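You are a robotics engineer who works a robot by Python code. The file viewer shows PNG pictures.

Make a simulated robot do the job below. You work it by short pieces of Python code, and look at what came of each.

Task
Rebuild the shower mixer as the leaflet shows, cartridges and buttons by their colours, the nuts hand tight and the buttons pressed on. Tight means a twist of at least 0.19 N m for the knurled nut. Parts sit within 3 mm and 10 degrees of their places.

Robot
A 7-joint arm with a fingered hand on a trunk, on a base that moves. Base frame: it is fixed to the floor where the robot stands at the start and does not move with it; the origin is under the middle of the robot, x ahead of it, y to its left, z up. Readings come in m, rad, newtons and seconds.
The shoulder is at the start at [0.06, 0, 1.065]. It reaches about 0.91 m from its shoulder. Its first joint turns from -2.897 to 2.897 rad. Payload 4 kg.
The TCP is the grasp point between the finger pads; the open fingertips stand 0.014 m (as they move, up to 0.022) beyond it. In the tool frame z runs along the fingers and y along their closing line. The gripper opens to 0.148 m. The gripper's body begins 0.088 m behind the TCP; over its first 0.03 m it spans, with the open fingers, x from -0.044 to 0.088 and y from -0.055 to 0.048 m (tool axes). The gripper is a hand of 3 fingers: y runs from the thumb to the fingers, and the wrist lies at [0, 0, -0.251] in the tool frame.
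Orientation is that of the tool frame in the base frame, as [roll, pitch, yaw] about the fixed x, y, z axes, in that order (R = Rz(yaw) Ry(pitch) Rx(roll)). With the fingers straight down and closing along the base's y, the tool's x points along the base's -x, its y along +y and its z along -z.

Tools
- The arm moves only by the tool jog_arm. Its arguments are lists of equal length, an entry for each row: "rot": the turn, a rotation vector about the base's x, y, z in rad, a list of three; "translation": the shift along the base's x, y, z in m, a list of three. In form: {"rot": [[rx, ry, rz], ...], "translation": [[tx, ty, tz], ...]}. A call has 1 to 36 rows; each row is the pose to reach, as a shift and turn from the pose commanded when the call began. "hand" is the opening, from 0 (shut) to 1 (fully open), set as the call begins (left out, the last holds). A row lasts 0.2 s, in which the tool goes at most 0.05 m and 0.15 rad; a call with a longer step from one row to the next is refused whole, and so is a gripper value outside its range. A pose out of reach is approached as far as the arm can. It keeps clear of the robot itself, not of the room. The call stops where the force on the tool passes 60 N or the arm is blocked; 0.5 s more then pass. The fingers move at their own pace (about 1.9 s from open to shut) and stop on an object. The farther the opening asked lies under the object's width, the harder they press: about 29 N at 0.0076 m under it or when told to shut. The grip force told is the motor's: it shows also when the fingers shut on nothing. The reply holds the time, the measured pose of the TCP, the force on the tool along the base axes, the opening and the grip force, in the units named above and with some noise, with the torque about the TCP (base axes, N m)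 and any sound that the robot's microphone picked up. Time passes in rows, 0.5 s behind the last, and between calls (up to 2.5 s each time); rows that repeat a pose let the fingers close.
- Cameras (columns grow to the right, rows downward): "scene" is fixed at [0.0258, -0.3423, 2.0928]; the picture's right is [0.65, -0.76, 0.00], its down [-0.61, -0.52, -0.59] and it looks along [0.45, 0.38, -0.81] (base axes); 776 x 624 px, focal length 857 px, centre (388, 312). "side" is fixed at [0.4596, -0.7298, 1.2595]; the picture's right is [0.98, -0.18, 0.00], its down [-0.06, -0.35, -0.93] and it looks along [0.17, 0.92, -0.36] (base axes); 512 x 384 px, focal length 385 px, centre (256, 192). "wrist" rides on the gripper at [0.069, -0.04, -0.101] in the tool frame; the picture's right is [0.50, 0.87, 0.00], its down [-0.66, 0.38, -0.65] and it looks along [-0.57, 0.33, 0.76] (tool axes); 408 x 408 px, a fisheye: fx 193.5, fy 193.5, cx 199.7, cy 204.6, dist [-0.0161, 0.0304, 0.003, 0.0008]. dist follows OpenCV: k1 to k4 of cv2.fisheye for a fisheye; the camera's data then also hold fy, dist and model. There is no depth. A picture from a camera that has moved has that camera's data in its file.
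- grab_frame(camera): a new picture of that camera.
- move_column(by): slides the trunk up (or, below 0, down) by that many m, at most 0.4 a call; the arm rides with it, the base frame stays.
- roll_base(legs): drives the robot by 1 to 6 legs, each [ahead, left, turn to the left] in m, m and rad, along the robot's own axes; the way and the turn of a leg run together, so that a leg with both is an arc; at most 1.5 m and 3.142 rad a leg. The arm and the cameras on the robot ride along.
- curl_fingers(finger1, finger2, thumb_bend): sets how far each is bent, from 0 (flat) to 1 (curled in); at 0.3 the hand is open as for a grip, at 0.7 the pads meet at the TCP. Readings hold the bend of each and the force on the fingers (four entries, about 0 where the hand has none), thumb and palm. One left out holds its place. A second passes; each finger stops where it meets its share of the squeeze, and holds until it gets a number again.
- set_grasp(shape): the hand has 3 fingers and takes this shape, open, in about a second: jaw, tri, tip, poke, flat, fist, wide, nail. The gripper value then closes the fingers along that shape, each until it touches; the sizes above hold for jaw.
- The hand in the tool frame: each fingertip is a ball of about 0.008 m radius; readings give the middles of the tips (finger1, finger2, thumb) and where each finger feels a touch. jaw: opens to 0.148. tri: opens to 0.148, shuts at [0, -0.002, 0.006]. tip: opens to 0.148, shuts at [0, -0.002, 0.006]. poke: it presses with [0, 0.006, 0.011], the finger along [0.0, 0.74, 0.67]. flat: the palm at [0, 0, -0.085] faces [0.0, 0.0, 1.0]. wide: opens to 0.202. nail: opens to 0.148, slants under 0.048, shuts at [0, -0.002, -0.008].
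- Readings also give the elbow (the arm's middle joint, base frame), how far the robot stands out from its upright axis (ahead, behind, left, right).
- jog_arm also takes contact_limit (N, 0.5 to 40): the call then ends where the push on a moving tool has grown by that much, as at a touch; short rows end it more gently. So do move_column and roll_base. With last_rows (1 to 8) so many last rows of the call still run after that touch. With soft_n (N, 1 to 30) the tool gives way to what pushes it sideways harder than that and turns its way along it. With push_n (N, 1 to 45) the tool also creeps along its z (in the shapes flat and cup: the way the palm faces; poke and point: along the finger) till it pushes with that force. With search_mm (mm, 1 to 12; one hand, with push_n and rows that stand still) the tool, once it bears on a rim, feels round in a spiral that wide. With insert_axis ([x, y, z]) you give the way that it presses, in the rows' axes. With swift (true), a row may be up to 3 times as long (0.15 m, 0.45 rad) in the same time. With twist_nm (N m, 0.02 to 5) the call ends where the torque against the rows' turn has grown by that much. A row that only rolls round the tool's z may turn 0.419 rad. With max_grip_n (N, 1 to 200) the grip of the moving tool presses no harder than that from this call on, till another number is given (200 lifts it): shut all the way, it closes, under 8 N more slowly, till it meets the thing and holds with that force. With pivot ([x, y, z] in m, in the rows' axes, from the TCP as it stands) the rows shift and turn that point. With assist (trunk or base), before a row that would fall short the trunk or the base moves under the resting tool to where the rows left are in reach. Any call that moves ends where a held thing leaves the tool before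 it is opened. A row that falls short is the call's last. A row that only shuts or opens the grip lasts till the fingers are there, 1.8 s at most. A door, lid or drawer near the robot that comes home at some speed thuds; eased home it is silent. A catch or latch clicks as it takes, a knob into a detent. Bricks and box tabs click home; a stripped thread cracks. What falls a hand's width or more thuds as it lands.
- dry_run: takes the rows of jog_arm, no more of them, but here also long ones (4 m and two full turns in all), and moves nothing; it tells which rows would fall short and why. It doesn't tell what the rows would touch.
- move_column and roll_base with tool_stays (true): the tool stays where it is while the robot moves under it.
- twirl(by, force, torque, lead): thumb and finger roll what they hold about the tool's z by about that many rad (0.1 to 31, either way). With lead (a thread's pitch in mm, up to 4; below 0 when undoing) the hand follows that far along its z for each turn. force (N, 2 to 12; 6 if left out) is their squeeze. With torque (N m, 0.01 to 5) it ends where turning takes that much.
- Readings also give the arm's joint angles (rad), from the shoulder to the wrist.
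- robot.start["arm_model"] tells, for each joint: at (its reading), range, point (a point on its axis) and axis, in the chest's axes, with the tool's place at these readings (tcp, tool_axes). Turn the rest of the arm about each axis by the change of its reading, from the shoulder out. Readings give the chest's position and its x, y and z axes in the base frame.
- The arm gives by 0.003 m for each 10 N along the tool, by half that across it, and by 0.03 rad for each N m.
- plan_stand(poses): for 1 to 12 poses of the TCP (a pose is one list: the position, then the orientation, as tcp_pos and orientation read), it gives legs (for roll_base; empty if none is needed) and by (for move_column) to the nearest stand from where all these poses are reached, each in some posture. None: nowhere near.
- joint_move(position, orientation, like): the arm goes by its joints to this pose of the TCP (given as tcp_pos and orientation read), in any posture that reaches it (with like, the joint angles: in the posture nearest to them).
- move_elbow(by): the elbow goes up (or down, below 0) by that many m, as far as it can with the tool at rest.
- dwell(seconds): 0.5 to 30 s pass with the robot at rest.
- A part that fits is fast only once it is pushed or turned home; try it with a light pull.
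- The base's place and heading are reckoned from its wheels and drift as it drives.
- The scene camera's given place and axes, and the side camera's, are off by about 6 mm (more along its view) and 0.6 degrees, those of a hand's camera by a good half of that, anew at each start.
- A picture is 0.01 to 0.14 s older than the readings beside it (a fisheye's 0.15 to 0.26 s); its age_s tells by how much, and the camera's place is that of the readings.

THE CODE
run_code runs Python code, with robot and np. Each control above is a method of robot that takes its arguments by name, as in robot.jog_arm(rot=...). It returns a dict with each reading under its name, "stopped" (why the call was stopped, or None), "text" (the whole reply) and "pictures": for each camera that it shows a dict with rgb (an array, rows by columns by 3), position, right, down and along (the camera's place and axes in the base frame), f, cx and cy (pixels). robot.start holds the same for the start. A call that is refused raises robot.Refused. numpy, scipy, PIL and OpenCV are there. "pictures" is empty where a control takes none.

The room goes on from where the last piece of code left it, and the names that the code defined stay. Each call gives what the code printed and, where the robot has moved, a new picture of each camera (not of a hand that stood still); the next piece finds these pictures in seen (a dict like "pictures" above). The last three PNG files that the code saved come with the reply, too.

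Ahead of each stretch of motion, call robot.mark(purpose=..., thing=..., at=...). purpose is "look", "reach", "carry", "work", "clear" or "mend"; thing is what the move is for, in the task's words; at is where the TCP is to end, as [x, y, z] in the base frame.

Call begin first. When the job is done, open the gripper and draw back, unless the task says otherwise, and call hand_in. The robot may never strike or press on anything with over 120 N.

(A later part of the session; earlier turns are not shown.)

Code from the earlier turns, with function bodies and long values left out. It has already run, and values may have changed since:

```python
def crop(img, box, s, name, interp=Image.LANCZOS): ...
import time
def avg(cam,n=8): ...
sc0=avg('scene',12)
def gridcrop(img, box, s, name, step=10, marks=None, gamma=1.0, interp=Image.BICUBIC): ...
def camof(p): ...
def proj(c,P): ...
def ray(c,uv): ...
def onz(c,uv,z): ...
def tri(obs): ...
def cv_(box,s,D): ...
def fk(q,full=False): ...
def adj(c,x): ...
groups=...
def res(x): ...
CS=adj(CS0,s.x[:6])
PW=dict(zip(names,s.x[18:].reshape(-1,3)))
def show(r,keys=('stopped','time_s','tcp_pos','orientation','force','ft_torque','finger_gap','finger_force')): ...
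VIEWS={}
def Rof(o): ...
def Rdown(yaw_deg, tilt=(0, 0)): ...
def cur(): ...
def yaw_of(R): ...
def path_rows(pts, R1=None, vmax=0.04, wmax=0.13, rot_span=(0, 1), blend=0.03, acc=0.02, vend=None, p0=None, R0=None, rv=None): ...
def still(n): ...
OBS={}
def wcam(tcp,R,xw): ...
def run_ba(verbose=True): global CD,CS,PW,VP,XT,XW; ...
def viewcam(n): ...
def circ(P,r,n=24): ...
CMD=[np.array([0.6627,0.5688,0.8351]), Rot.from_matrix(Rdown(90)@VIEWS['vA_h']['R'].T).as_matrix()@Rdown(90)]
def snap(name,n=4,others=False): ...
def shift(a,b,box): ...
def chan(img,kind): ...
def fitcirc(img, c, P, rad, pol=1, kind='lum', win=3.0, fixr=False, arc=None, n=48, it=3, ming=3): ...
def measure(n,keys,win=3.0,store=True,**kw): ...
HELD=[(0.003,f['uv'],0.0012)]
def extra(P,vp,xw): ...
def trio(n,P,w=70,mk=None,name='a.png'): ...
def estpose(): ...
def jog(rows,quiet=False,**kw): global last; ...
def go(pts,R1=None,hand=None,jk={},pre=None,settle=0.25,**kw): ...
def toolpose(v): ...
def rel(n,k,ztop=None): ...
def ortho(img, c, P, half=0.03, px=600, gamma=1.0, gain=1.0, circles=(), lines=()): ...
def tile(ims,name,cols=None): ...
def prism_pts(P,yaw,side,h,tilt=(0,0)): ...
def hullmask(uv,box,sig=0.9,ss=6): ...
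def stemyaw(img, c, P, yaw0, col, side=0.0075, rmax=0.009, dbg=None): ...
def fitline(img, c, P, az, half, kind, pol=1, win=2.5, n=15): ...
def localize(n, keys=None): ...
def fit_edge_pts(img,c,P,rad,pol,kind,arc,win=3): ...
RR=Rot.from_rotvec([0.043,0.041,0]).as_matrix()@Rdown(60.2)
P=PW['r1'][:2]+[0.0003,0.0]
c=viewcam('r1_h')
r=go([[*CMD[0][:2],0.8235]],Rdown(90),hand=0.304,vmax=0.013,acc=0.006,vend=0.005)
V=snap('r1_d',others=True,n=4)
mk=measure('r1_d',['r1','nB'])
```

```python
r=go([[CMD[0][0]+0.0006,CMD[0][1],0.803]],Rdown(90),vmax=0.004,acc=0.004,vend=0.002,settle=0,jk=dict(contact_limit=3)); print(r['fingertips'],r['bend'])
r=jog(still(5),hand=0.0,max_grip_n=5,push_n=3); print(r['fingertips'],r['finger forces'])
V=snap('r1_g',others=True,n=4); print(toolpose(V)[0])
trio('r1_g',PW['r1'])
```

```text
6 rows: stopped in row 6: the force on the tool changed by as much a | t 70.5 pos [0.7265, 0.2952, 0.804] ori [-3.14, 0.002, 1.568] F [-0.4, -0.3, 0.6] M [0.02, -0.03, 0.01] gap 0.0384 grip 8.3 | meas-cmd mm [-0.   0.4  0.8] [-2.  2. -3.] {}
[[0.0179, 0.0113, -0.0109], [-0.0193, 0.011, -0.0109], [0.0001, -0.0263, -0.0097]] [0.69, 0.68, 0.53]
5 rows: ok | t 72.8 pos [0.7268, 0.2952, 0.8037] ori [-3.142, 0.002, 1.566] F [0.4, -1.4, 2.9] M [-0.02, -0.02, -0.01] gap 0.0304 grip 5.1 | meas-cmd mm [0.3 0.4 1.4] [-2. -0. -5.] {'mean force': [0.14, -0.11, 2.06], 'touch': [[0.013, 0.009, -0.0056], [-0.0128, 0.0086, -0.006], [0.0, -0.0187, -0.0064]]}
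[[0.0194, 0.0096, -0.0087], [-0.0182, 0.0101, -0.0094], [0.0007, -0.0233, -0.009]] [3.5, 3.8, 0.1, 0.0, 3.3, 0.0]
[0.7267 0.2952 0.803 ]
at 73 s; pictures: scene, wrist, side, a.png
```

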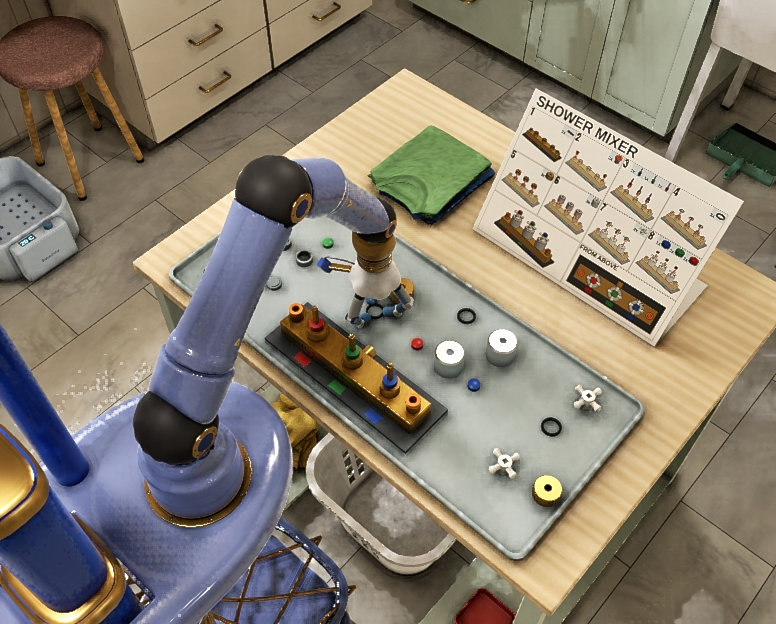

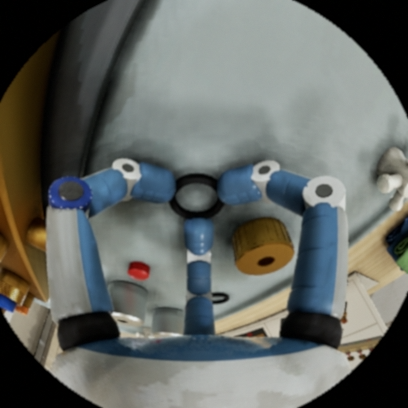

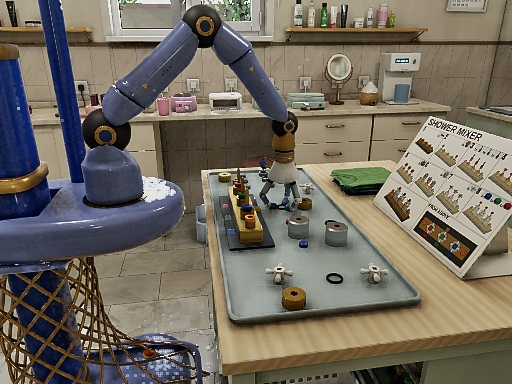

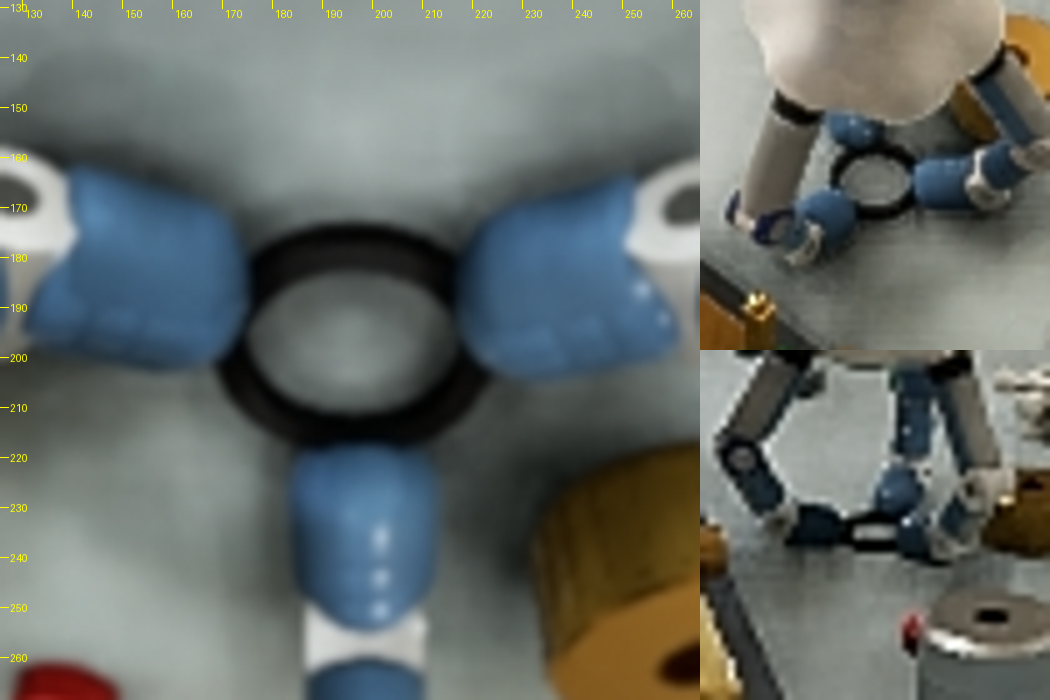

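```python
robot.mark(purpose="carry",thing="first O-ring",at=[0.5986,0.3158,0.874])
P=PW['hR'][:2]+[0.0007,0.0002]
r=go([[*CMD[0][:2],0.955],[*P,0.955],[*P,0.94]],Rdown(90),pre=[[0,0,0.004],[0,0,0.012],[0,0,0.02]],blend=0.045,vmax=0.04,acc=0.014,vend=0.008); print(r['fingertips'],r['finger forces'])
V=snap('oR_h',others=True,n=4); print(toolpose(V)[0])
c=viewcam('oR_h')
trio('oR_h',PW['hR']+[0,0,0.045],mk=list(proj(c,circ(PW['hR']+[0,0,0.010],0.012))-0.5))
```

```text
14 rows: ok | t 75.9 pos [0.598, 0.3166, 0.942] ori [-3.142, 0.002, 1.566] F [0.4, -0.7, -0.1] M [-0.02, 0.03, 0.0] gap 0.03 grip 5.4 | meas-cmd mm [-1.3  0.6  2. ] [-2. -0. -5.] {'touch': [[0.0127, 0.009, -0.0037], [-0.0146, 0.0092, -0.0036], [-0.0008, -0.0191, -0.0021]]}
[[0.0175, 0.0097, -0.0088], [-0.0187, 0.0094, -0.0086], [0.0007, -0.0233, -0.009]] [2.4, 2.7, 0.0, 0.1, 1.6, 0.0]
[0.5984 0.3163 0.9405]
at 76 s; pictures: scene, wrist, side, a.png
```

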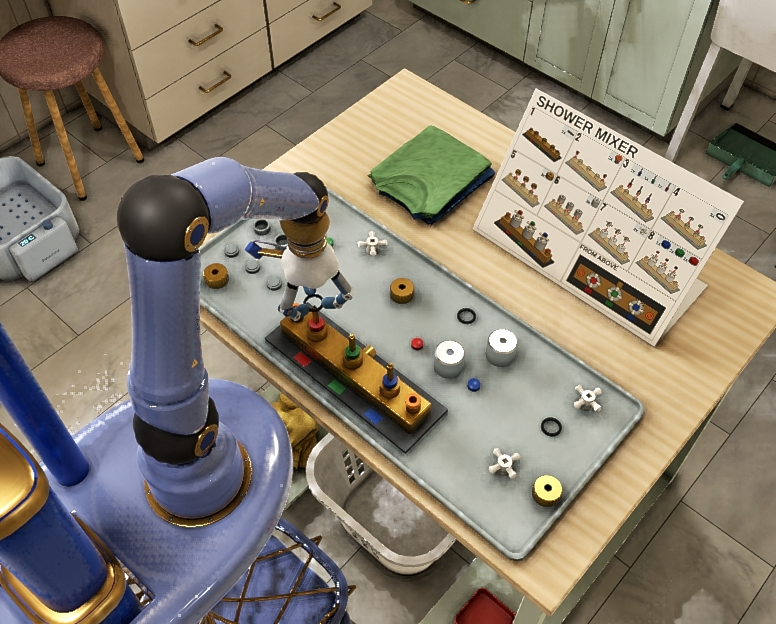

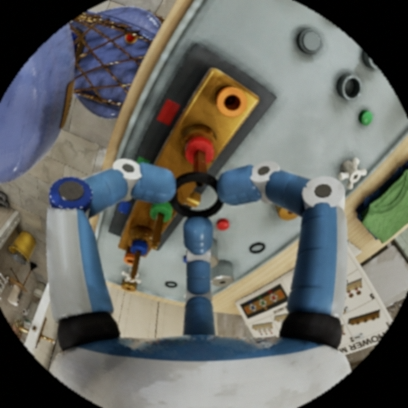

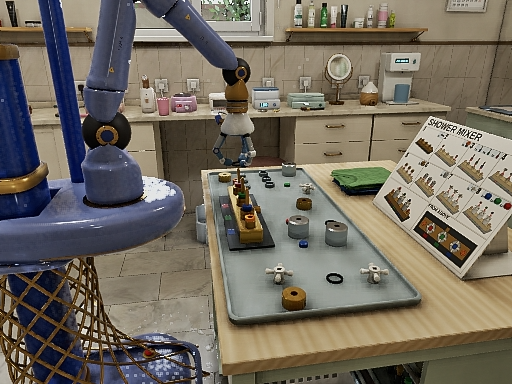

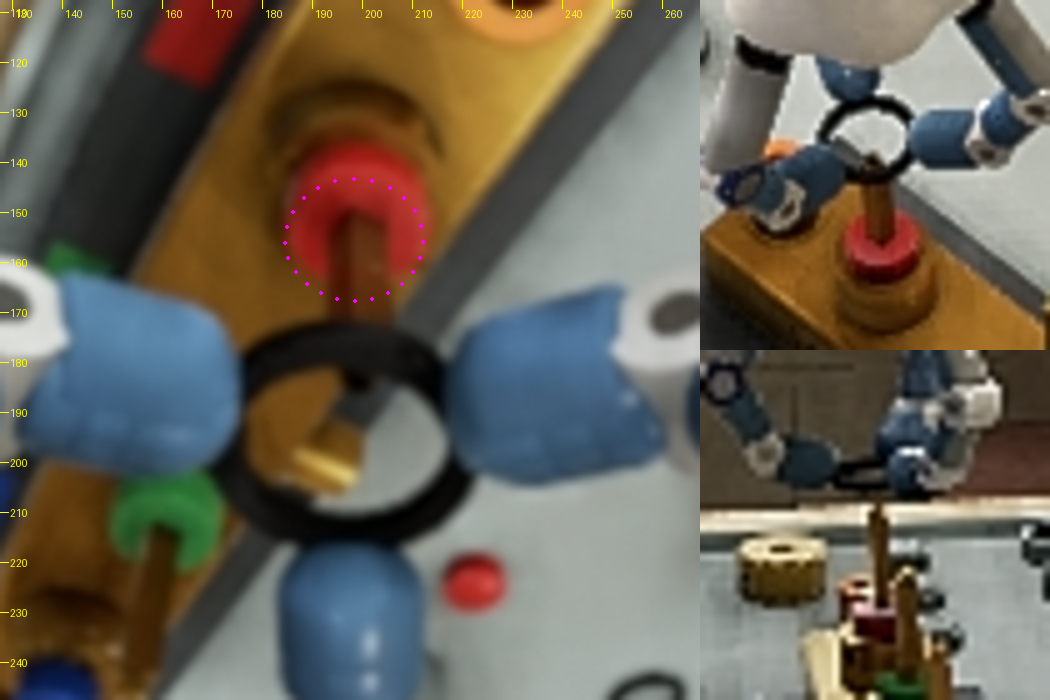

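```python
CT=wcam(np.zeros(3),Rdown(90),XW)
def ringpos(n,z):
    img=VIEWS[n]['w']['f32']
    f=fitcirc(img,CT,[0,0,z],0.0176,1,'lum',arc=(85,155,205,275,325,395),win=3.5)
    g=fitcirc(img,CT,[0,0,z],0.0125,-1,'lum',win=3.5)
    print(n,'z',z,'outer',f and (np.round(f['P']*1000,1),round(f['r']*1000,2)),'inner',g and (np.round(g['P']*1000,1),round(g['r']*1000,2)))
    return f
ringpos('r1_g',0.006); 
for z in (0.003,0.004,0.005): f=ringpos('oR_h',z)
V=VIEWS['oR_h']; c=viewcam('oR_h')
for k in 'RGB': PW['top'+k]=PW['h'+k]+[0,0,0.0105]
PW['vL']=PW['p1']+[0,0,0.0075]; PW['vR']=PW['p2']+[0,0,0.0075]
g=fitcirc(V['w']['f32'],c,PW['topR'],0.012,-1,'rg',arc=(170,270,330,430),fixr=False); print(g['P']-PW['topR'],g['r'])
OBS['oR_h']={'topR':g['uv']}
measure('oR_h',['vL','r2'])
t,R=localize('oR_h')
print('boss - tcp',(PW['hR']-t)[:2]*1000, 'seen top - tcp',(onz(viewcam('oR_h'),g['uv'],0.8875)-t)[:2]*1000)
```

```text
r1_g z 0.006 outer (array([-1.4, -0.1,  6. ]), np.float64(18.33)) inner (array([-1.8,  0.1,  6. ]), np.float64(11.64))
oR_h z 0.003 outer (array([-0.8, -1.2,  3. ]), np.float64(18.71)) inner (array([-0.8, -0.8,  3. ]), np.float64(12.15))
oR_h z 0.004 outer (array([-1.2, -0.5,  4. ]), np.float64(18.5)) inner (array([-1.2, -0.1,  4. ]), np.float64(12.04))
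oR_h z 0.005 outer (array([-1.6,  0.2,  5. ]), np.float64(18.32)) inner (array([-1.6,  0.6,  5. ]), np.float64(11.91))
[-0.0006  0.003   0.    ] 0.012411703332661835
oR_h vL d mm [-0.4  1.5] r 6.5 n 48 res 0.02 uv [232.4 102.8]
oR_h r2 d mm [-2.   3.1] r 17.8 n 48 res 0.28 uv [257.2 248.2]
oR_h tcp [0.5984 0.3147 0.9422] minus cmd mm [-0.9 -1.3  2.2] yaw 89.78 tilt [-0.9 -3.3] res [-0.2  0.7  0.1 -0.2  0.  -0. ]
boss - tcp [0.2101 1.1495] seen top - tcp [0.0044 1.7953]
at 76 s; pictures: none, as the robot has not moved
```

```python
P=PW['hR'][:2]+[0.0019,0.0010]
r=go([[*P,0.925],[*P,0.889]],Rdown(90),vmax=0.014,acc=0.007,vend=0.004,blend=0.01); print(r['fingertips'],r['finger forces'])
V=snap('oR_d',others=True,n=4); print(toolpose(V)[0])
f=ringpos('oR_d',0.004)
c=viewcam('oR_d')
measure('oR_d',['vL','r2']); t,R=localize('oR_d'); c=viewcam('oR_d')
print('boss - tcp',(PW['hR']-t)[:2]*1000)
trio('oR_d',PW['hR']+[0,0,0.014],w=50,mk=list(proj(c,circ(PW['hR']+[0,0,0.010],0.012))-0.5))
```

```text
7 rows: ok | t 77.6 pos [0.5989, 0.3174, 0.8907] ori [-3.142, 0.002, 1.568] F [1.0, 0.3, 0.3] M [0.0, -0.01, 0.02] gap 0.0296 grip 5.1 | meas-cmd mm [-1.6  0.6  1.7] [-2. -0. -3.] {'touch': [[0.0135, 0.0098, -0.0039], [-0.0129, 0.0092, -0.0038], [-0.0011, -0.0184, -0.0022]]}
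[[0.0175, 0.0097, -0.0088], [-0.0187, 0.0094, -0.0086], [-0.0008, -0.0237, -0.0082]] [2.4, 2.7, 0.0, 0.0, 1.9, 0.0]
[0.5996 0.3168 0.8896]
oR_d z 0.004 outer (array([-1.7, -0.2,  4. ]), np.float64(18.43)) inner (array([-1.7,  0.9,  4. ]), np.float64(12.66))
oR_d vL d mm [-0.7  0.1] r 6.7 n 48 res 0.06 uv [241.8 121.1]
oR_d r2 d mm [-1.6  1.2] r 18.2 n 48 res 0.29 uv [260.7 269.5]
oR_d tcp [0.6001 0.3168 0.8901] minus cmd mm [-0.4 -0.1  1.1] yaw 89.75 tilt [-0. -3.] res [ 0.   0.  -0.   0.1]
boss - tcp [-1.4668 -0.9402]
at 78 s; pictures: scene, wrist, side, a.png
```

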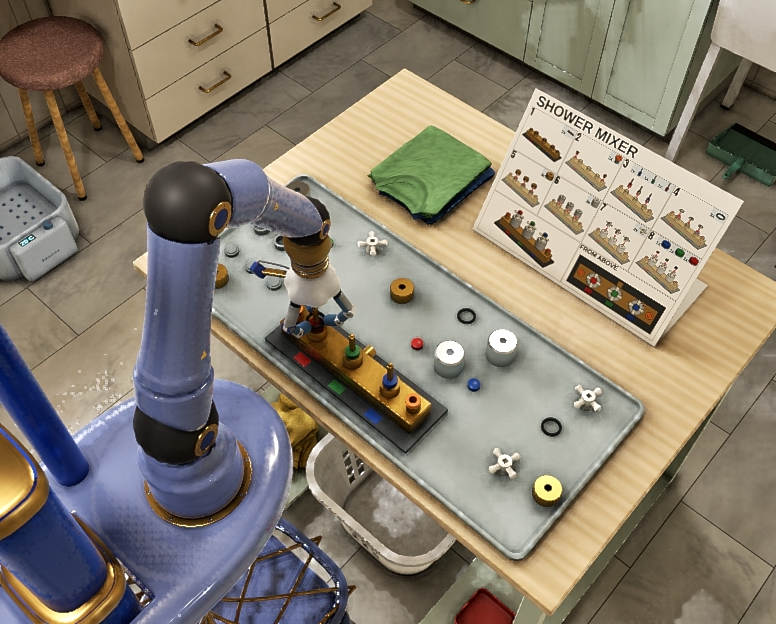

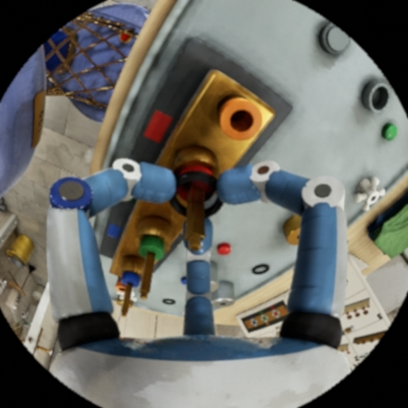

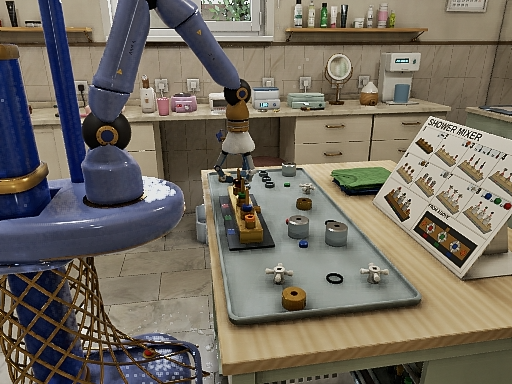

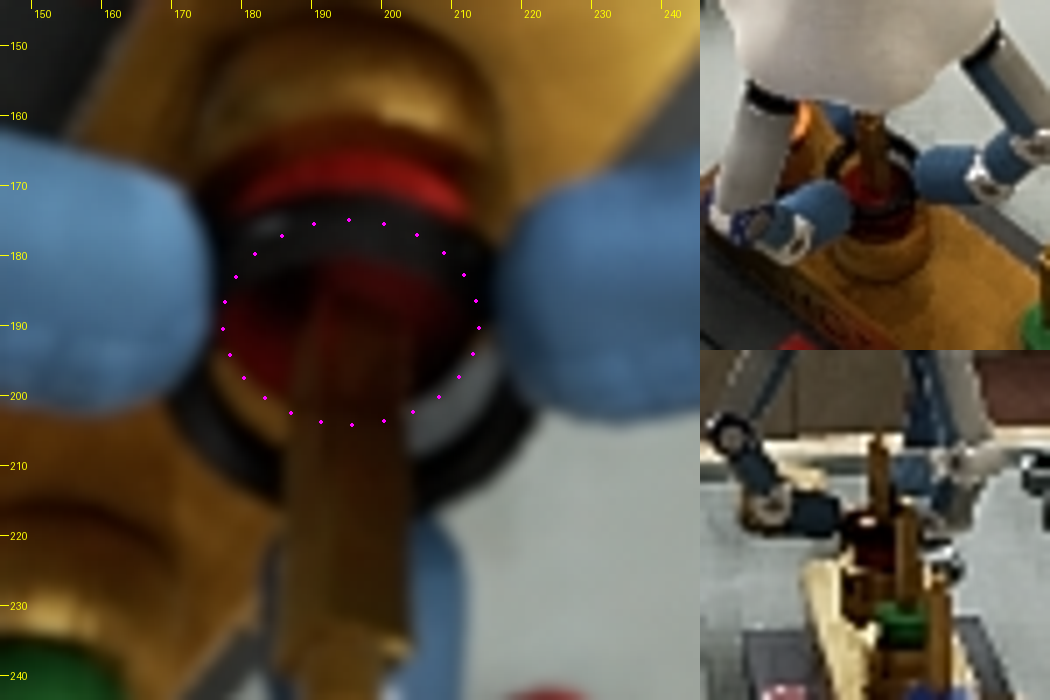

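```python
r=go([[CMD[0][0],CMD[0][1]-0.0005,0.8715]],Rdown(90),vmax=0.003,acc=0.002,vend=0.002,settle=0,jk=dict(contact_limit=2.5)); print(r['fingertips'],r['finger forces'])
V=snap('oR_in',others=True,n=4); print(toolpose(V)[0])
f=ringpos('oR_in',0.004)
measure('oR_in',['vL','r2']); t,R=localize('oR_in'); c=viewcam('oR_in')
trio('oR_in',PW['hR']+[0,0,0.008],w=50,mk=list(proj(c,circ(PW['hR']+[0,0,0.0105],0.012))-0.5)+list(proj(c,circ(PW['hR']+[0,0,0.002],0.0176))-0.5))
```

```text
7 rows: stopped in row 7: the force on the tool changed by as much a | t 79.6 pos [0.601, 0.3161, 0.8779] ori [-3.14, 0.002, 1.568] F [0.9, -0.5, 0.3] M [0.0, -0.01, -0.04] gap 0.0296 grip 4.9 | meas-cmd mm [ 0.5 -0.4  0.8] [-2.  2. -3.] {'touch': [[0.0128, 0.0079, -0.004], [-0.0132, 0.0093, -0.0035], [-0.001, -0.0189, -0.0028]]}
[[0.0186, 0.0102, -0.0084], [-0.0179, 0.0111, -0.0087], [-0.0001, -0.0237, -0.0097]] [2.4, 2.2, 0.0, 0.0, 1.8, 0.0]
[0.6003 0.3161 0.8763]
oR_in z 0.004 outer (array([-1.4,  0.3,  4. ]), np.float64(18.54)) inner (array([-0.3, -1.9,  4. ]), np.float64(13.83))
oR_in vL d mm [0.6 0.5] r 6.8 n 48 res 0.09 uv [248.9 127.4]
oR_in r2 d mm [1.1 1. ] r 18.3 n 48 res 0.4 uv [262.7 275.5]
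oR_in tcp [0.5996 0.3156 0.8763] minus cmd mm [-0.9 -0.9 -0.8] yaw 89.76 tilt [-1.4 -3.3] res [-0.  -0.  -0.2  0. ]
at 80 s; pictures: scene, wrist, side, a.png
```

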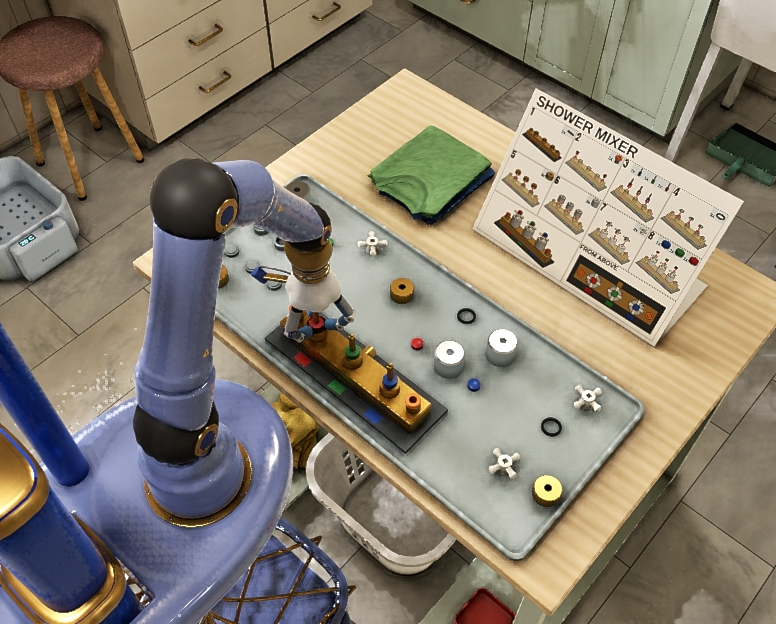

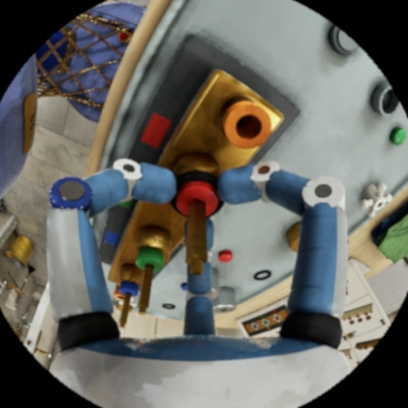

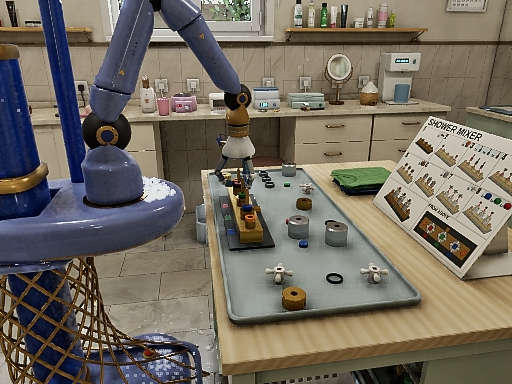

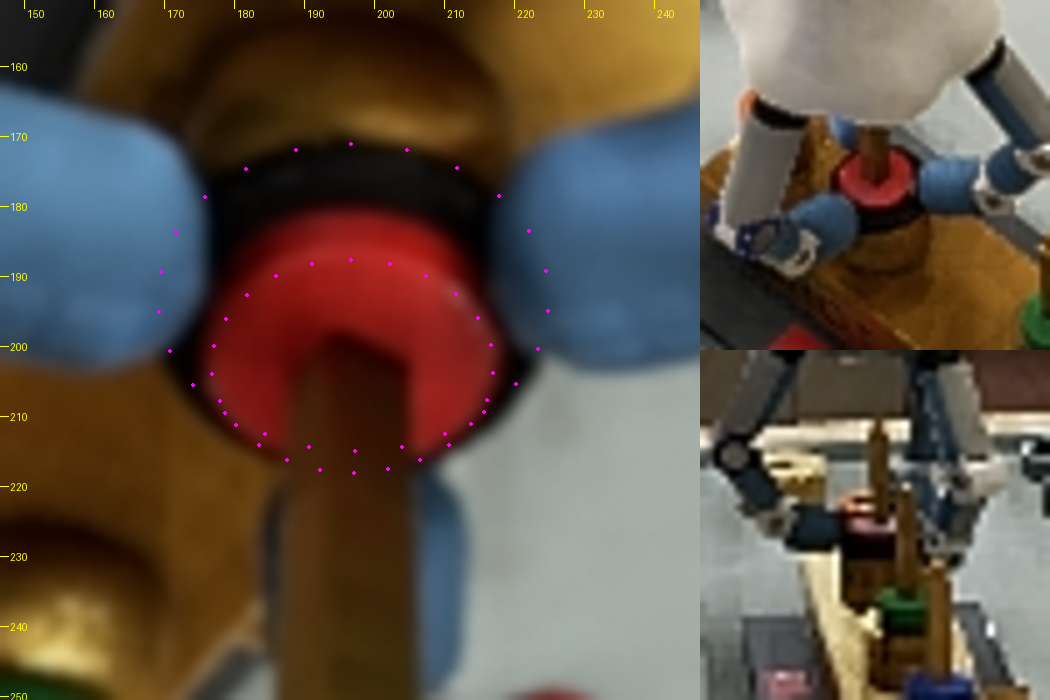

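```python
for n in ('hR_h2','oR_h'): OBS.pop(n,None); 
measure('r1_h',['sl2','sl3','r3']); OBS['r1_h'].update(cv_((0,0),3,dict(h1=(1054,404))))
measure('hB_in',['sl2','sl3']); measure('hB_h',['sl2','sl3']); measure('cR_d',['sl1','nA']); measure('cB_d',['nA']); measure('cG_d',['r1']); measure('hG_h',['r2','r3']); measure('hG_in',['r2','r3'])
groups.append(['topR','topG','topB']); groups.append(['vL','vR'])
def extra(P,vp,xw):
    out=[]; c=wcam(np.zeros(3),np.eye(3),xw)
    for z,uv,sz in HELD:
        p=onz(c,uv,z); e=p[:2]; dirv=np.array([-0.866,0.5])
        out.append(('held',np.array([e@dirv/np.hypot(0.0004,0.75*sz),e@[0.5,0.866]/0.0004])))
    for k in 'RGB': out.append(('top',(P['top'+k]-P['h'+k]-[0,0,0.0105])/[0.0003,0.0003,0.001]))
    out.append(('vl',(P['vL']-P['p1']-[0,0,0.0075])/[0.0004,0.0004,0.001])); out.append(('vr',(P['vR']-P['p2']-[0,0,0.0075])/[0.0004,0.0004,0.001]))
    out.append(('line',(P['hG']-0.5*(P['hR']+P['hB']))/0.0001)); out.append(('line',(P['hG']-0.5*(P['p1']+P['p2']))[:2]/0.0001))
    return out
t0=time.time(); s=run_ba(); print(time.time()-t0)
for k in ['p1','p2','hR','hG','hB','topR','r2','r3','nA','nB','nC','sl1','sl2','sl3','h1','h2','h3','bR','bG','bB']: print(k,PW[k])
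tile([ortho(sc0['f32'],CS,np.r_[PW['r2'][:2],0.818],0.08,600,circles=(0.05,)),ortho(VIEWS['p2_in']['w']['f32'],viewcam('p2_in'),np.r_[PW['r2'][:2],0.818],0.08,600,circles=(0.05,))],'a.png')
```

```text
r1_h sl2 d mm [ 0.2 -0. ] r 5.6 n 48 res 0.1 uv [133.8 265.6]
r1_h sl3 d mm [ 0.4 -0.5] r 5.9 n 48 res 0.08 uv [170.9 292. ]
r1_h r3 d mm [0.2 1.5] r 18.1 n 48 res 0.46 uv [123.9 288.6]
hB_in sl2 d mm [-0.2  0.8] r 5.7 n 48 res 0.2 uv [331.  178.1]
hB_in sl3 d mm [-0.6  0.4] r 5.6 n 48 res 0.09 uv [366.3 209.6]
hB_h sl2 d mm [0.5 0.2] r 6.0 n 48 res 0.11 uv [306.4 163.1]
hB_h sl3 d mm [ 0.9 -0.3] r 5.6 n 48 res 0.09 uv [341.2 196.3]
cR_d sl1 d mm [ 1.2 -0.8] r 6.3 n 48 res 0.09 uv [359.6 141.2]
cR_d nA d mm [ 0.7 -1.2] r 6.1 n 48 res 0.09 uv [ 21.6 153. ]
cB_d nA d mm [ 2.  -0.3] r 6.2 n 48 res 0.09 uv [ 19.7 138.3]
cG_d r1 d mm [0.7 0.6] r 18.6 n 48 res 0.31 uv [154.8 272. ]
hG_h r2 d mm [-0.1  0.4] r 17.7 n 48 res 0.2 uv [336.8 182. ]
hG_h r3 d mm [0.1 1.1] r 18.2 n 48 res 0.31 uv [259.1 267.3]
hG_in r2 d mm [-0.3  0.1] r 18.0 n 48 res 0.33 uv [349.6 202.7]
hG_in r3 d mm [-0.3  2.3] r 18.4 n 48 res 0.36 uv [259.5 286.1]
rms 0.4542501295897806 XW [-0.0031  0.0018  0.0032 -0.006  -0.0019 -0.0008] g [0.0008 0.0002 0.0022] xt [ 0.0029 -0.0013]
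view corr (mm, mrad) {'v0': [-0.3, -0.0, 0.1, 0.2, -0.1, -1.3], 'vA_h': [0.3, -0.4, -0.1, 0.4, 0.3, 0.2], 'p1_h': [0.5, -0.0, 0.3, -0.2, -0.3, 0.6], 'vA_d': [0.8, -0.0, 0.0, -0.2, -0.1, 0.2], 'p1_in': [0.2, 0.2, -0.2, 0.1, -0.0, 0.2], 'vB_d': [0.0, 0.0, -0.2, 0.2, 0.0, 0.0], 'p2_h': [-0.0, 0.8, -0.4, 0.2, -0.2, 2.1], 'p2_in': [-0.2, -1.3, -0.0, -0.1, -0.0, -0.2], 'hB_h': [-0.2, 0.7, -0.4, 0.2, 0.6, -0.2], 'hB_in': [-0.2, 0.1, 0.4, -0.1, -0.2, 0.2], 'hG_h': [-0.2, 0.5, 0.0, 0.1, 0.1, 0.4], 'hG_in': [0.0, -0.5, -0.1, -0.5, 0.3, -0.7], 'hR_h': [0.7, -0.1, 0.3, -0.0, -0.4, 0.2], 'hR_in': [-0.3, -0.3, -0.1, -0.1, 0.3, -0.3], 'r1_h': [0.1, -0.1, -0.0, 0.1, -0.1, 0.0], 'r1_d': [0.2, -0.3, 0.2, -0.0, -0.0, -0.0], 'oR_d': [0.7, 0.1, 0.2, -0.1, -0.2, 0.0], 'oR_in': [-0.4, -0.3, -0.1, -0.0, 0.0, -0.1], 'cR_d': [-0.2, 0.6, -0.2, -0.0, 0.0, -0.2], 'cB_d': [-0.8, 0.3, 0.2, -0.0, 0.2, -0.3], 'cG_d': [-0.2, -0.0, 0.0, -0.0, 0.0, -0.2]}
big: [('v0:hG', [-0.8, -2.1])]
34.7584388256073
p1 [0.5997 0.3681 0.8708]
p2 [0.595  0.0934 0.8708]
hR [0.5987 0.3159 0.8768]
hG [0.5974 0.2307 0.8768]
hB [0.596  0.1456 0.8768]
topR [0.5987 0.3159 0.8873]
r2 [0.8282 0.1602 0.8089]
r3 [ 0.7406 -0.0904  0.8089]
nA [0.5825 0.571  0.8304]
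nB [0.7887 0.2835 0.8304]
nC [ 0.6354 -0.153   0.8305]
sl1 [0.8244 0.5913 0.8506]
sl2 [0.7228 0.1183 0.8506]
sl3 [0.8027 0.0637 0.8507]
h1 [0.8332 0.3975 0.8361]
h2 [ 0.817  -0.1086  0.836 ]
h3 [ 0.6258 -0.0749  0.836 ]
bR [0.7195 0.1879 0.8146]
bG [0.786  0.4734 0.8146]
bB [0.7187 0.0585 0.8146]
at 80 s; pictures: a.png
```

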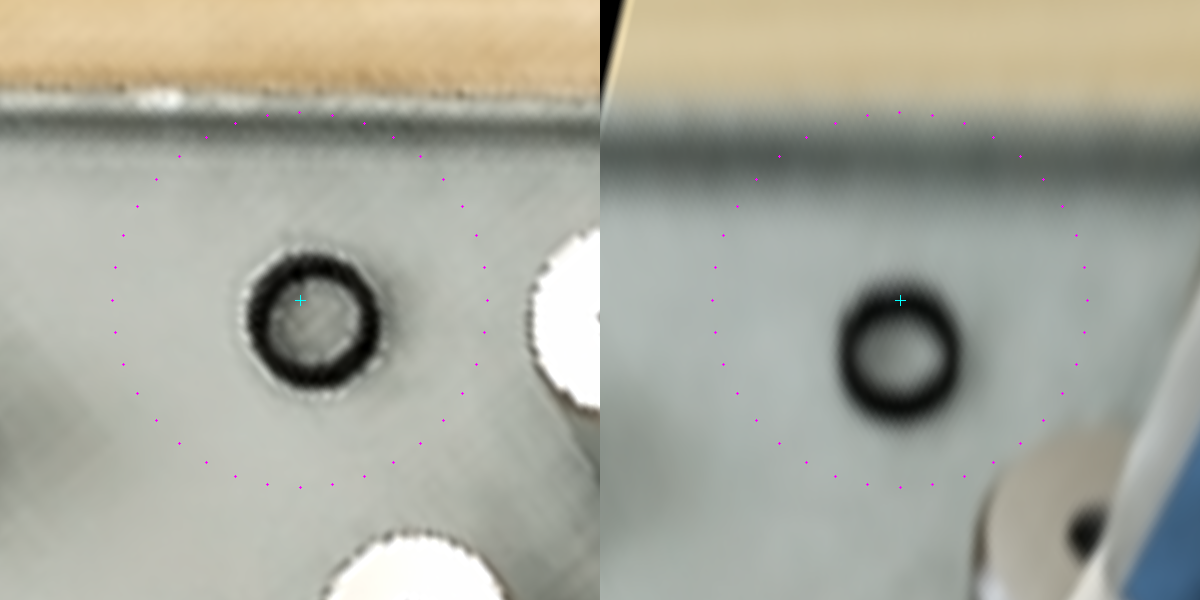

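```python
def to_ring(k,name,zclear=0.972):
    robot.mark(purpose="reach",thing=name,at=[*map(float,PW[k][:2]),0.805])
    P=PW[k][:2]+[0.0003,0.0003]
    r=go([[*CMD[0][:2],zclear],[*P,0.90],[*P,0.814]],Rdown(90),hand=0.31,pre=[[0,0,0.0],[0,0,0.001]],blend=0.04,vmax=0.045,acc=0.014,vend=0.008); print(r['fingertips'])
    n=k+'_d'; V=snap(n,others=True,n=4); mk=measure(n,[k]); t,R=localize(n)
    off=(onz(viewcam(n),OBS[n][k],PW[k][2])-t)[:2]; print('ring - tcp',off*1000)
    trio(n,PW[k],mk=mk); return off
off=to_ring('r2',"second O-ring")
```

```text
17 rows: ok | t 84.1 pos [0.8264, 0.1604, 0.8157] ori [-3.14, 0.002, 1.568] F [0.4, 0.2, 0.3] M [-0.05, -0.03, 0.01] gap 0.0474 grip 0.1 | meas-cmd mm [-2.1 -0.1  1.7] [-2.  2. -3.] {}
[[0.0258, 0.0142, -0.0069], [-0.0262, 0.0147, -0.0087], [0.0004, -0.0311, -0.0085]]
r2_d r2 d mm [-0.7  0.4] r 17.8 n 44 res 0.22 uv [200.  189.2]
r2_d tcp [0.8276 0.1599 0.8136] minus cmd mm [-1.  -0.6 -0.4] yaw 89.79 tilt [-1.5 -3.3] res [0.  0.1]
ring - tcp [0.6443 0.314 ]
at 84 s; pictures: scene, wrist, side, a.png
```

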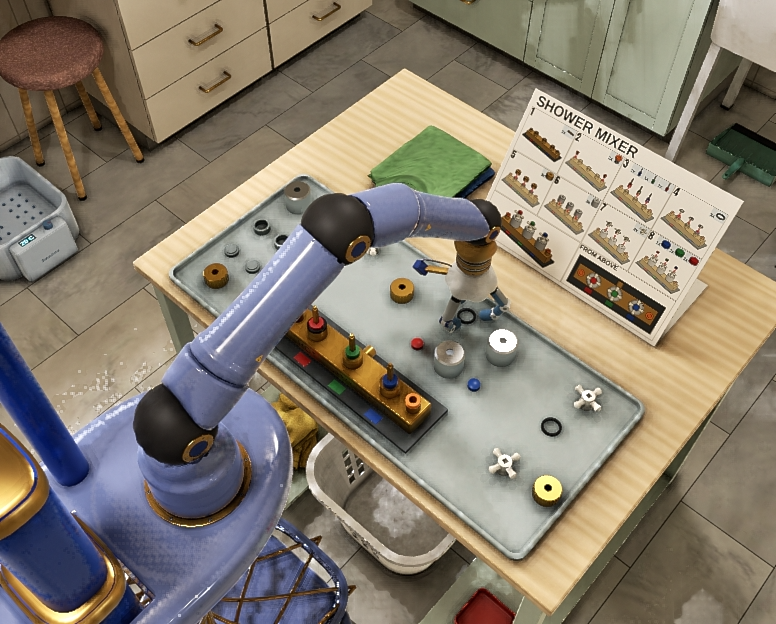

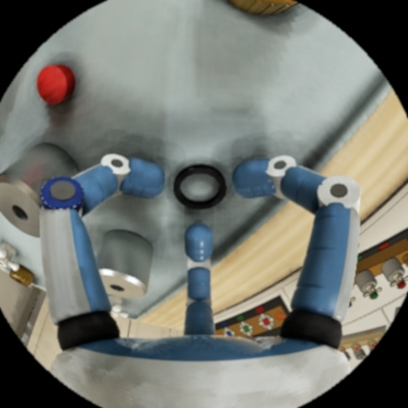

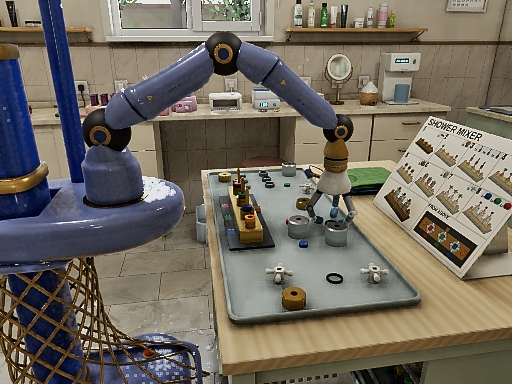

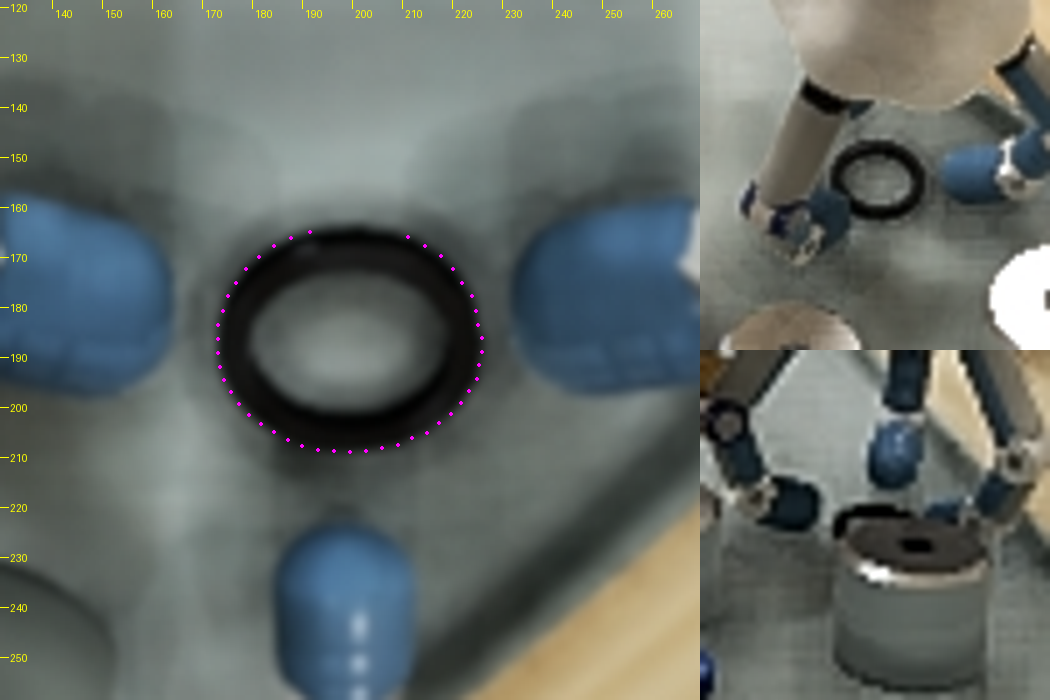

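```python
def pinch_ring(k,off):
    r=go([[*(CMD[0][:2]+off+[0.0005,0]),0.803]],Rdown(90),vmax=0.004,acc=0.003,vend=0.002,settle=0,jk=dict(contact_limit=3)); print(r['fingertips'])
    r=jog(still(5),hand=0.0,max_grip_n=5,push_n=3); print(r['fingertips'],r['finger forces'])
    assert 0.026<r['finger_gap']<0.036 and 'touch' in r
    V=snap(k+'_g',n=4); return ringpos(k+'_g',0.006)
def carry_ring(col,name,f):
    robot.mark(purpose="carry",thing=name,at=[*map(float,PW['h'+col][:2]),0.876])
    P=PW['h'+col][:2]+[0.0006,0.0004]-np.clip(f['P'][:2],-0.002,0.002)
    r=go([[*CMD[0][:2],0.96],[*P,0.965],[*P,0.889]],Rdown(90),pre=[[0,0,0.004],[0,0,0.012],[0,0,0.02]],blend=0.028,vmax=0.036,acc=0.014,vend=0.006); print(r['fingertips'],r['finger forces'])
    n='o'+col+'_d'; V=snap(n,others=True,n=4); print(toolpose(V)[0]); ringpos(n,0.004); return n
f=pinch_ring('r2',off)
n=carry_ring('G',"second O-ring",f)
measure(n,['nB','sl2','sl3']); t,R=localize(n); c=viewcam(n)
print('boss - tcp',(PW['hG']-t)[:2]*1000)
trio(n,PW['hG']+[0,0,0.014],w=50,mk=list(proj(c,circ(PW['topG'],0.012))-0.5))
```

```text
4 rows: stopped in row 4: the force on the tool changed by as much a | t 85.7 pos [0.8299, 0.1612, 0.8057] ori [-3.142, 0.002, 1.568] F [-1.0, -0.2, 3.0] M [-0.02, -0.03, 0.03] gap 0.0443 grip 0.0 | meas-cmd mm [0.4 0.4 0.8] [-2. -0. -3.] {'touch': [[0.0238, 0.0111, 0.0003], [-0.0221, 0.014, -0.0004], [0.0005, -0.0289, -0.0001]]}
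[[0.0259, 0.0159, -0.0084], [-0.0262, 0.0147, -0.0087], [-0.0001, -0.0296, -0.0087]]
5 rows: ok | t 87.2 pos [0.8302, 0.1612, 0.8055] ori [-3.142, 0.002, 1.568] F [1.0, -0.6, 0.9] M [-0.01, -0.01, 0.01] gap 0.0299 grip 4.8 | meas-cmd mm [0.7 0.4 0.8] [-2. -0. -3.] {'mean force': [0.1, -0.06, 1.93], 'touch': [[0.0155, 0.0069, -0.0043], [-0.0156, 0.0079, -0.0049], [0.0008, -0.0158, -0.0056]]}
[[0.0199, 0.011, -0.0084], [-0.0197, 0.0111, -0.0091], [-0.0001, -0.0221, -0.009]] [3.8, 3.8, 0.0, 0.0, 3.2, 0.0]
r2_g z 0.006 outer (array([-0.4,  0.6,  6. ]), np.float64(18.27)) inner (array([-0.6,  1.1,  6. ]), np.float64(11.78))
20 rows: ok | t 91.5 pos [0.5985, 0.2305, 0.8892] ori [-3.142, 0.002, 1.568] F [0.1, -0.6, 0.2] M [0.02, 0.03, 0.01] gap 0.0277 grip 5.0 | meas-cmd mm [ 0.1 -0.1  0.2] [-2. -0. -3.] {'touch': [[0.0157, 0.0053, -0.0015], [-0.0162, 0.0059, -0.0013], [0.0044, -0.0181, -0.001]]}
[[0.0195, 0.0101, -0.0075], [-0.0189, 0.0095, -0.0081], [-0.001, -0.0228, -0.0081]] [3.8, 3.3, 0.1, 0.0, 4.2, 0.0]
[0.5985 0.2303 0.8885]
oG_d z 0.004 outer (array([-0.5,  0.4,  4. ]), np.float64(17.2)) inner (array([-0.8,  1.2,  4. ]), np.float64(11.31))
oG_d nB d mm [1.6 1. ] r 5.3 n 48 res 0.12 uv [348.4 197.2]
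oG_d sl2 d mm [ 0.1 -0.2] r 5.7 n 48 res 0.09 uv [236.6 267.1]
oG_d sl3 d mm [ 0.5 -0.7] r 6.2 n 48 res 0.09 uv [252. 290.]
oG_d tcp [0.5988 0.2297 0.8879] minus cmd mm [ 0.5 -0.8 -1.1] yaw 89.78 tilt [-0.  -2.9] res [-0.5  0.   0.1  0.   0.1 -0. ]
boss - tcp [-1.4193  0.9958]
at 92 s; pictures: scene, wrist, side, a.png
```

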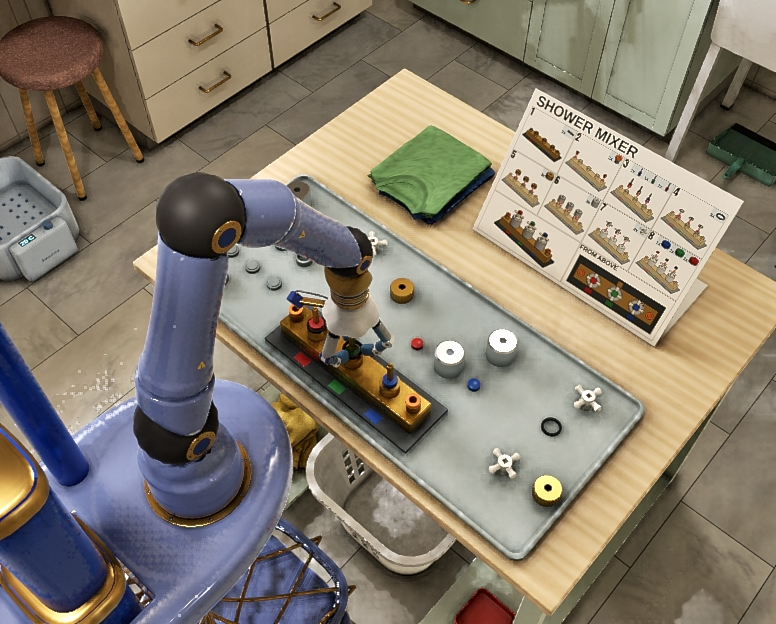

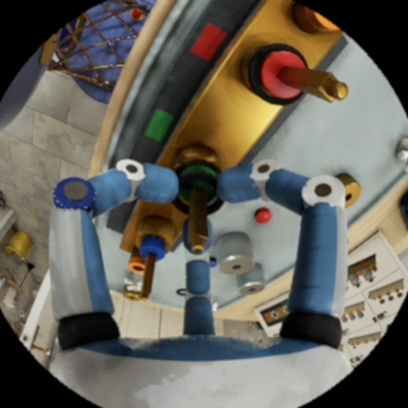

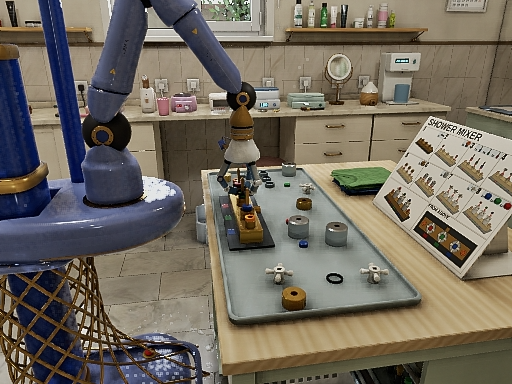

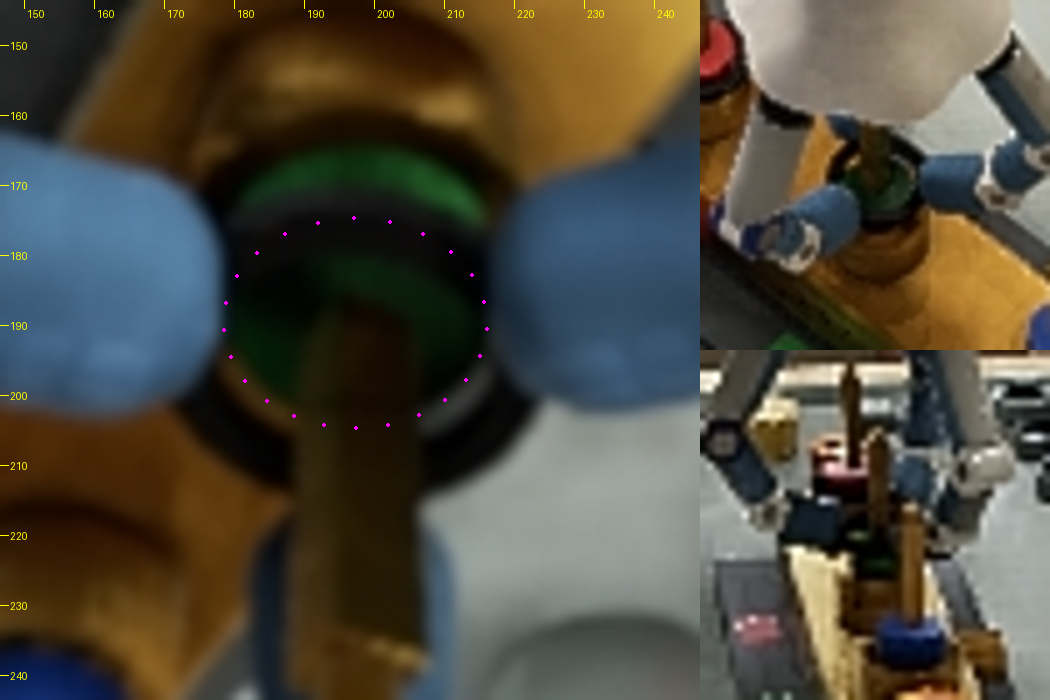

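```python
r=go([[CMD[0][0]-0.0003,CMD[0][1]+0.0005,0.873]],Rdown(90),vmax=0.003,acc=0.002,vend=0.002,settle=0,jk=dict(contact_limit=2.5)); print(r['fingertips'],r['finger forces'])
V=snap('oG_in',others=True,n=4); print(toolpose(V)[0])
measure('oG_in',['nB','sl2','sl3']); t,R=localize('oG_in'); c=viewcam('oG_in')
trio('oG_in',PW['hG']+[0,0,0.008],w=50,mk=list(proj(c,circ(PW['topG'],0.012))-0.5)+list(proj(c,circ(PW['hG']+[0,0,0.002],0.0176))-0.5))
```

```text
7 rows: stopped in row 6: the force on the tool changed by as much a | t 93.3 pos [0.5974, 0.2314, 0.8786] ori [-3.142, 0.002, 1.568] F [0.0, 0.4, 0.2] M [-0.02, -0.03, -0.03] gap 0.0278 grip 5.0 | meas-cmd mm [-0.8  0.5  0.8] [-2. -0. -3.] {'touch': [[0.0151, 0.0037, -0.0009], [-0.0161, 0.006, -0.0011], [0.0028, -0.0173, -0.0004]]}
[[0.0195, 0.0101, -0.0075], [-0.0189, 0.0095, -0.0081], [0.0005, -0.0218, -0.0073]] [3.7, 3.1, 0.1, 0.0, 4.4, 0.1]
[0.5978 0.2313 0.8774]
oG_in nB d mm [0.7 0.4] r 5.6 n 48 res 0.04 uv [352.  203.8]
oG_in sl2 d mm [0.3 0.3] r 5.8 n 48 res 0.21 uv [237.8 274.3]
oG_in sl3 d mm [-0.3  0.3] r 6.2 n 48 res 0.1 uv [252.8 295.6]
oG_in tcp [0.5976 0.231  0.8772] minus cmd mm [-0.5  0.  -0.5] yaw 89.77 tilt [-1.  -3.8] res [-0.1 -0.  -0.1  0.   0.2  0.1]
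at 93 s; pictures: scene, wrist, side, a.png
```

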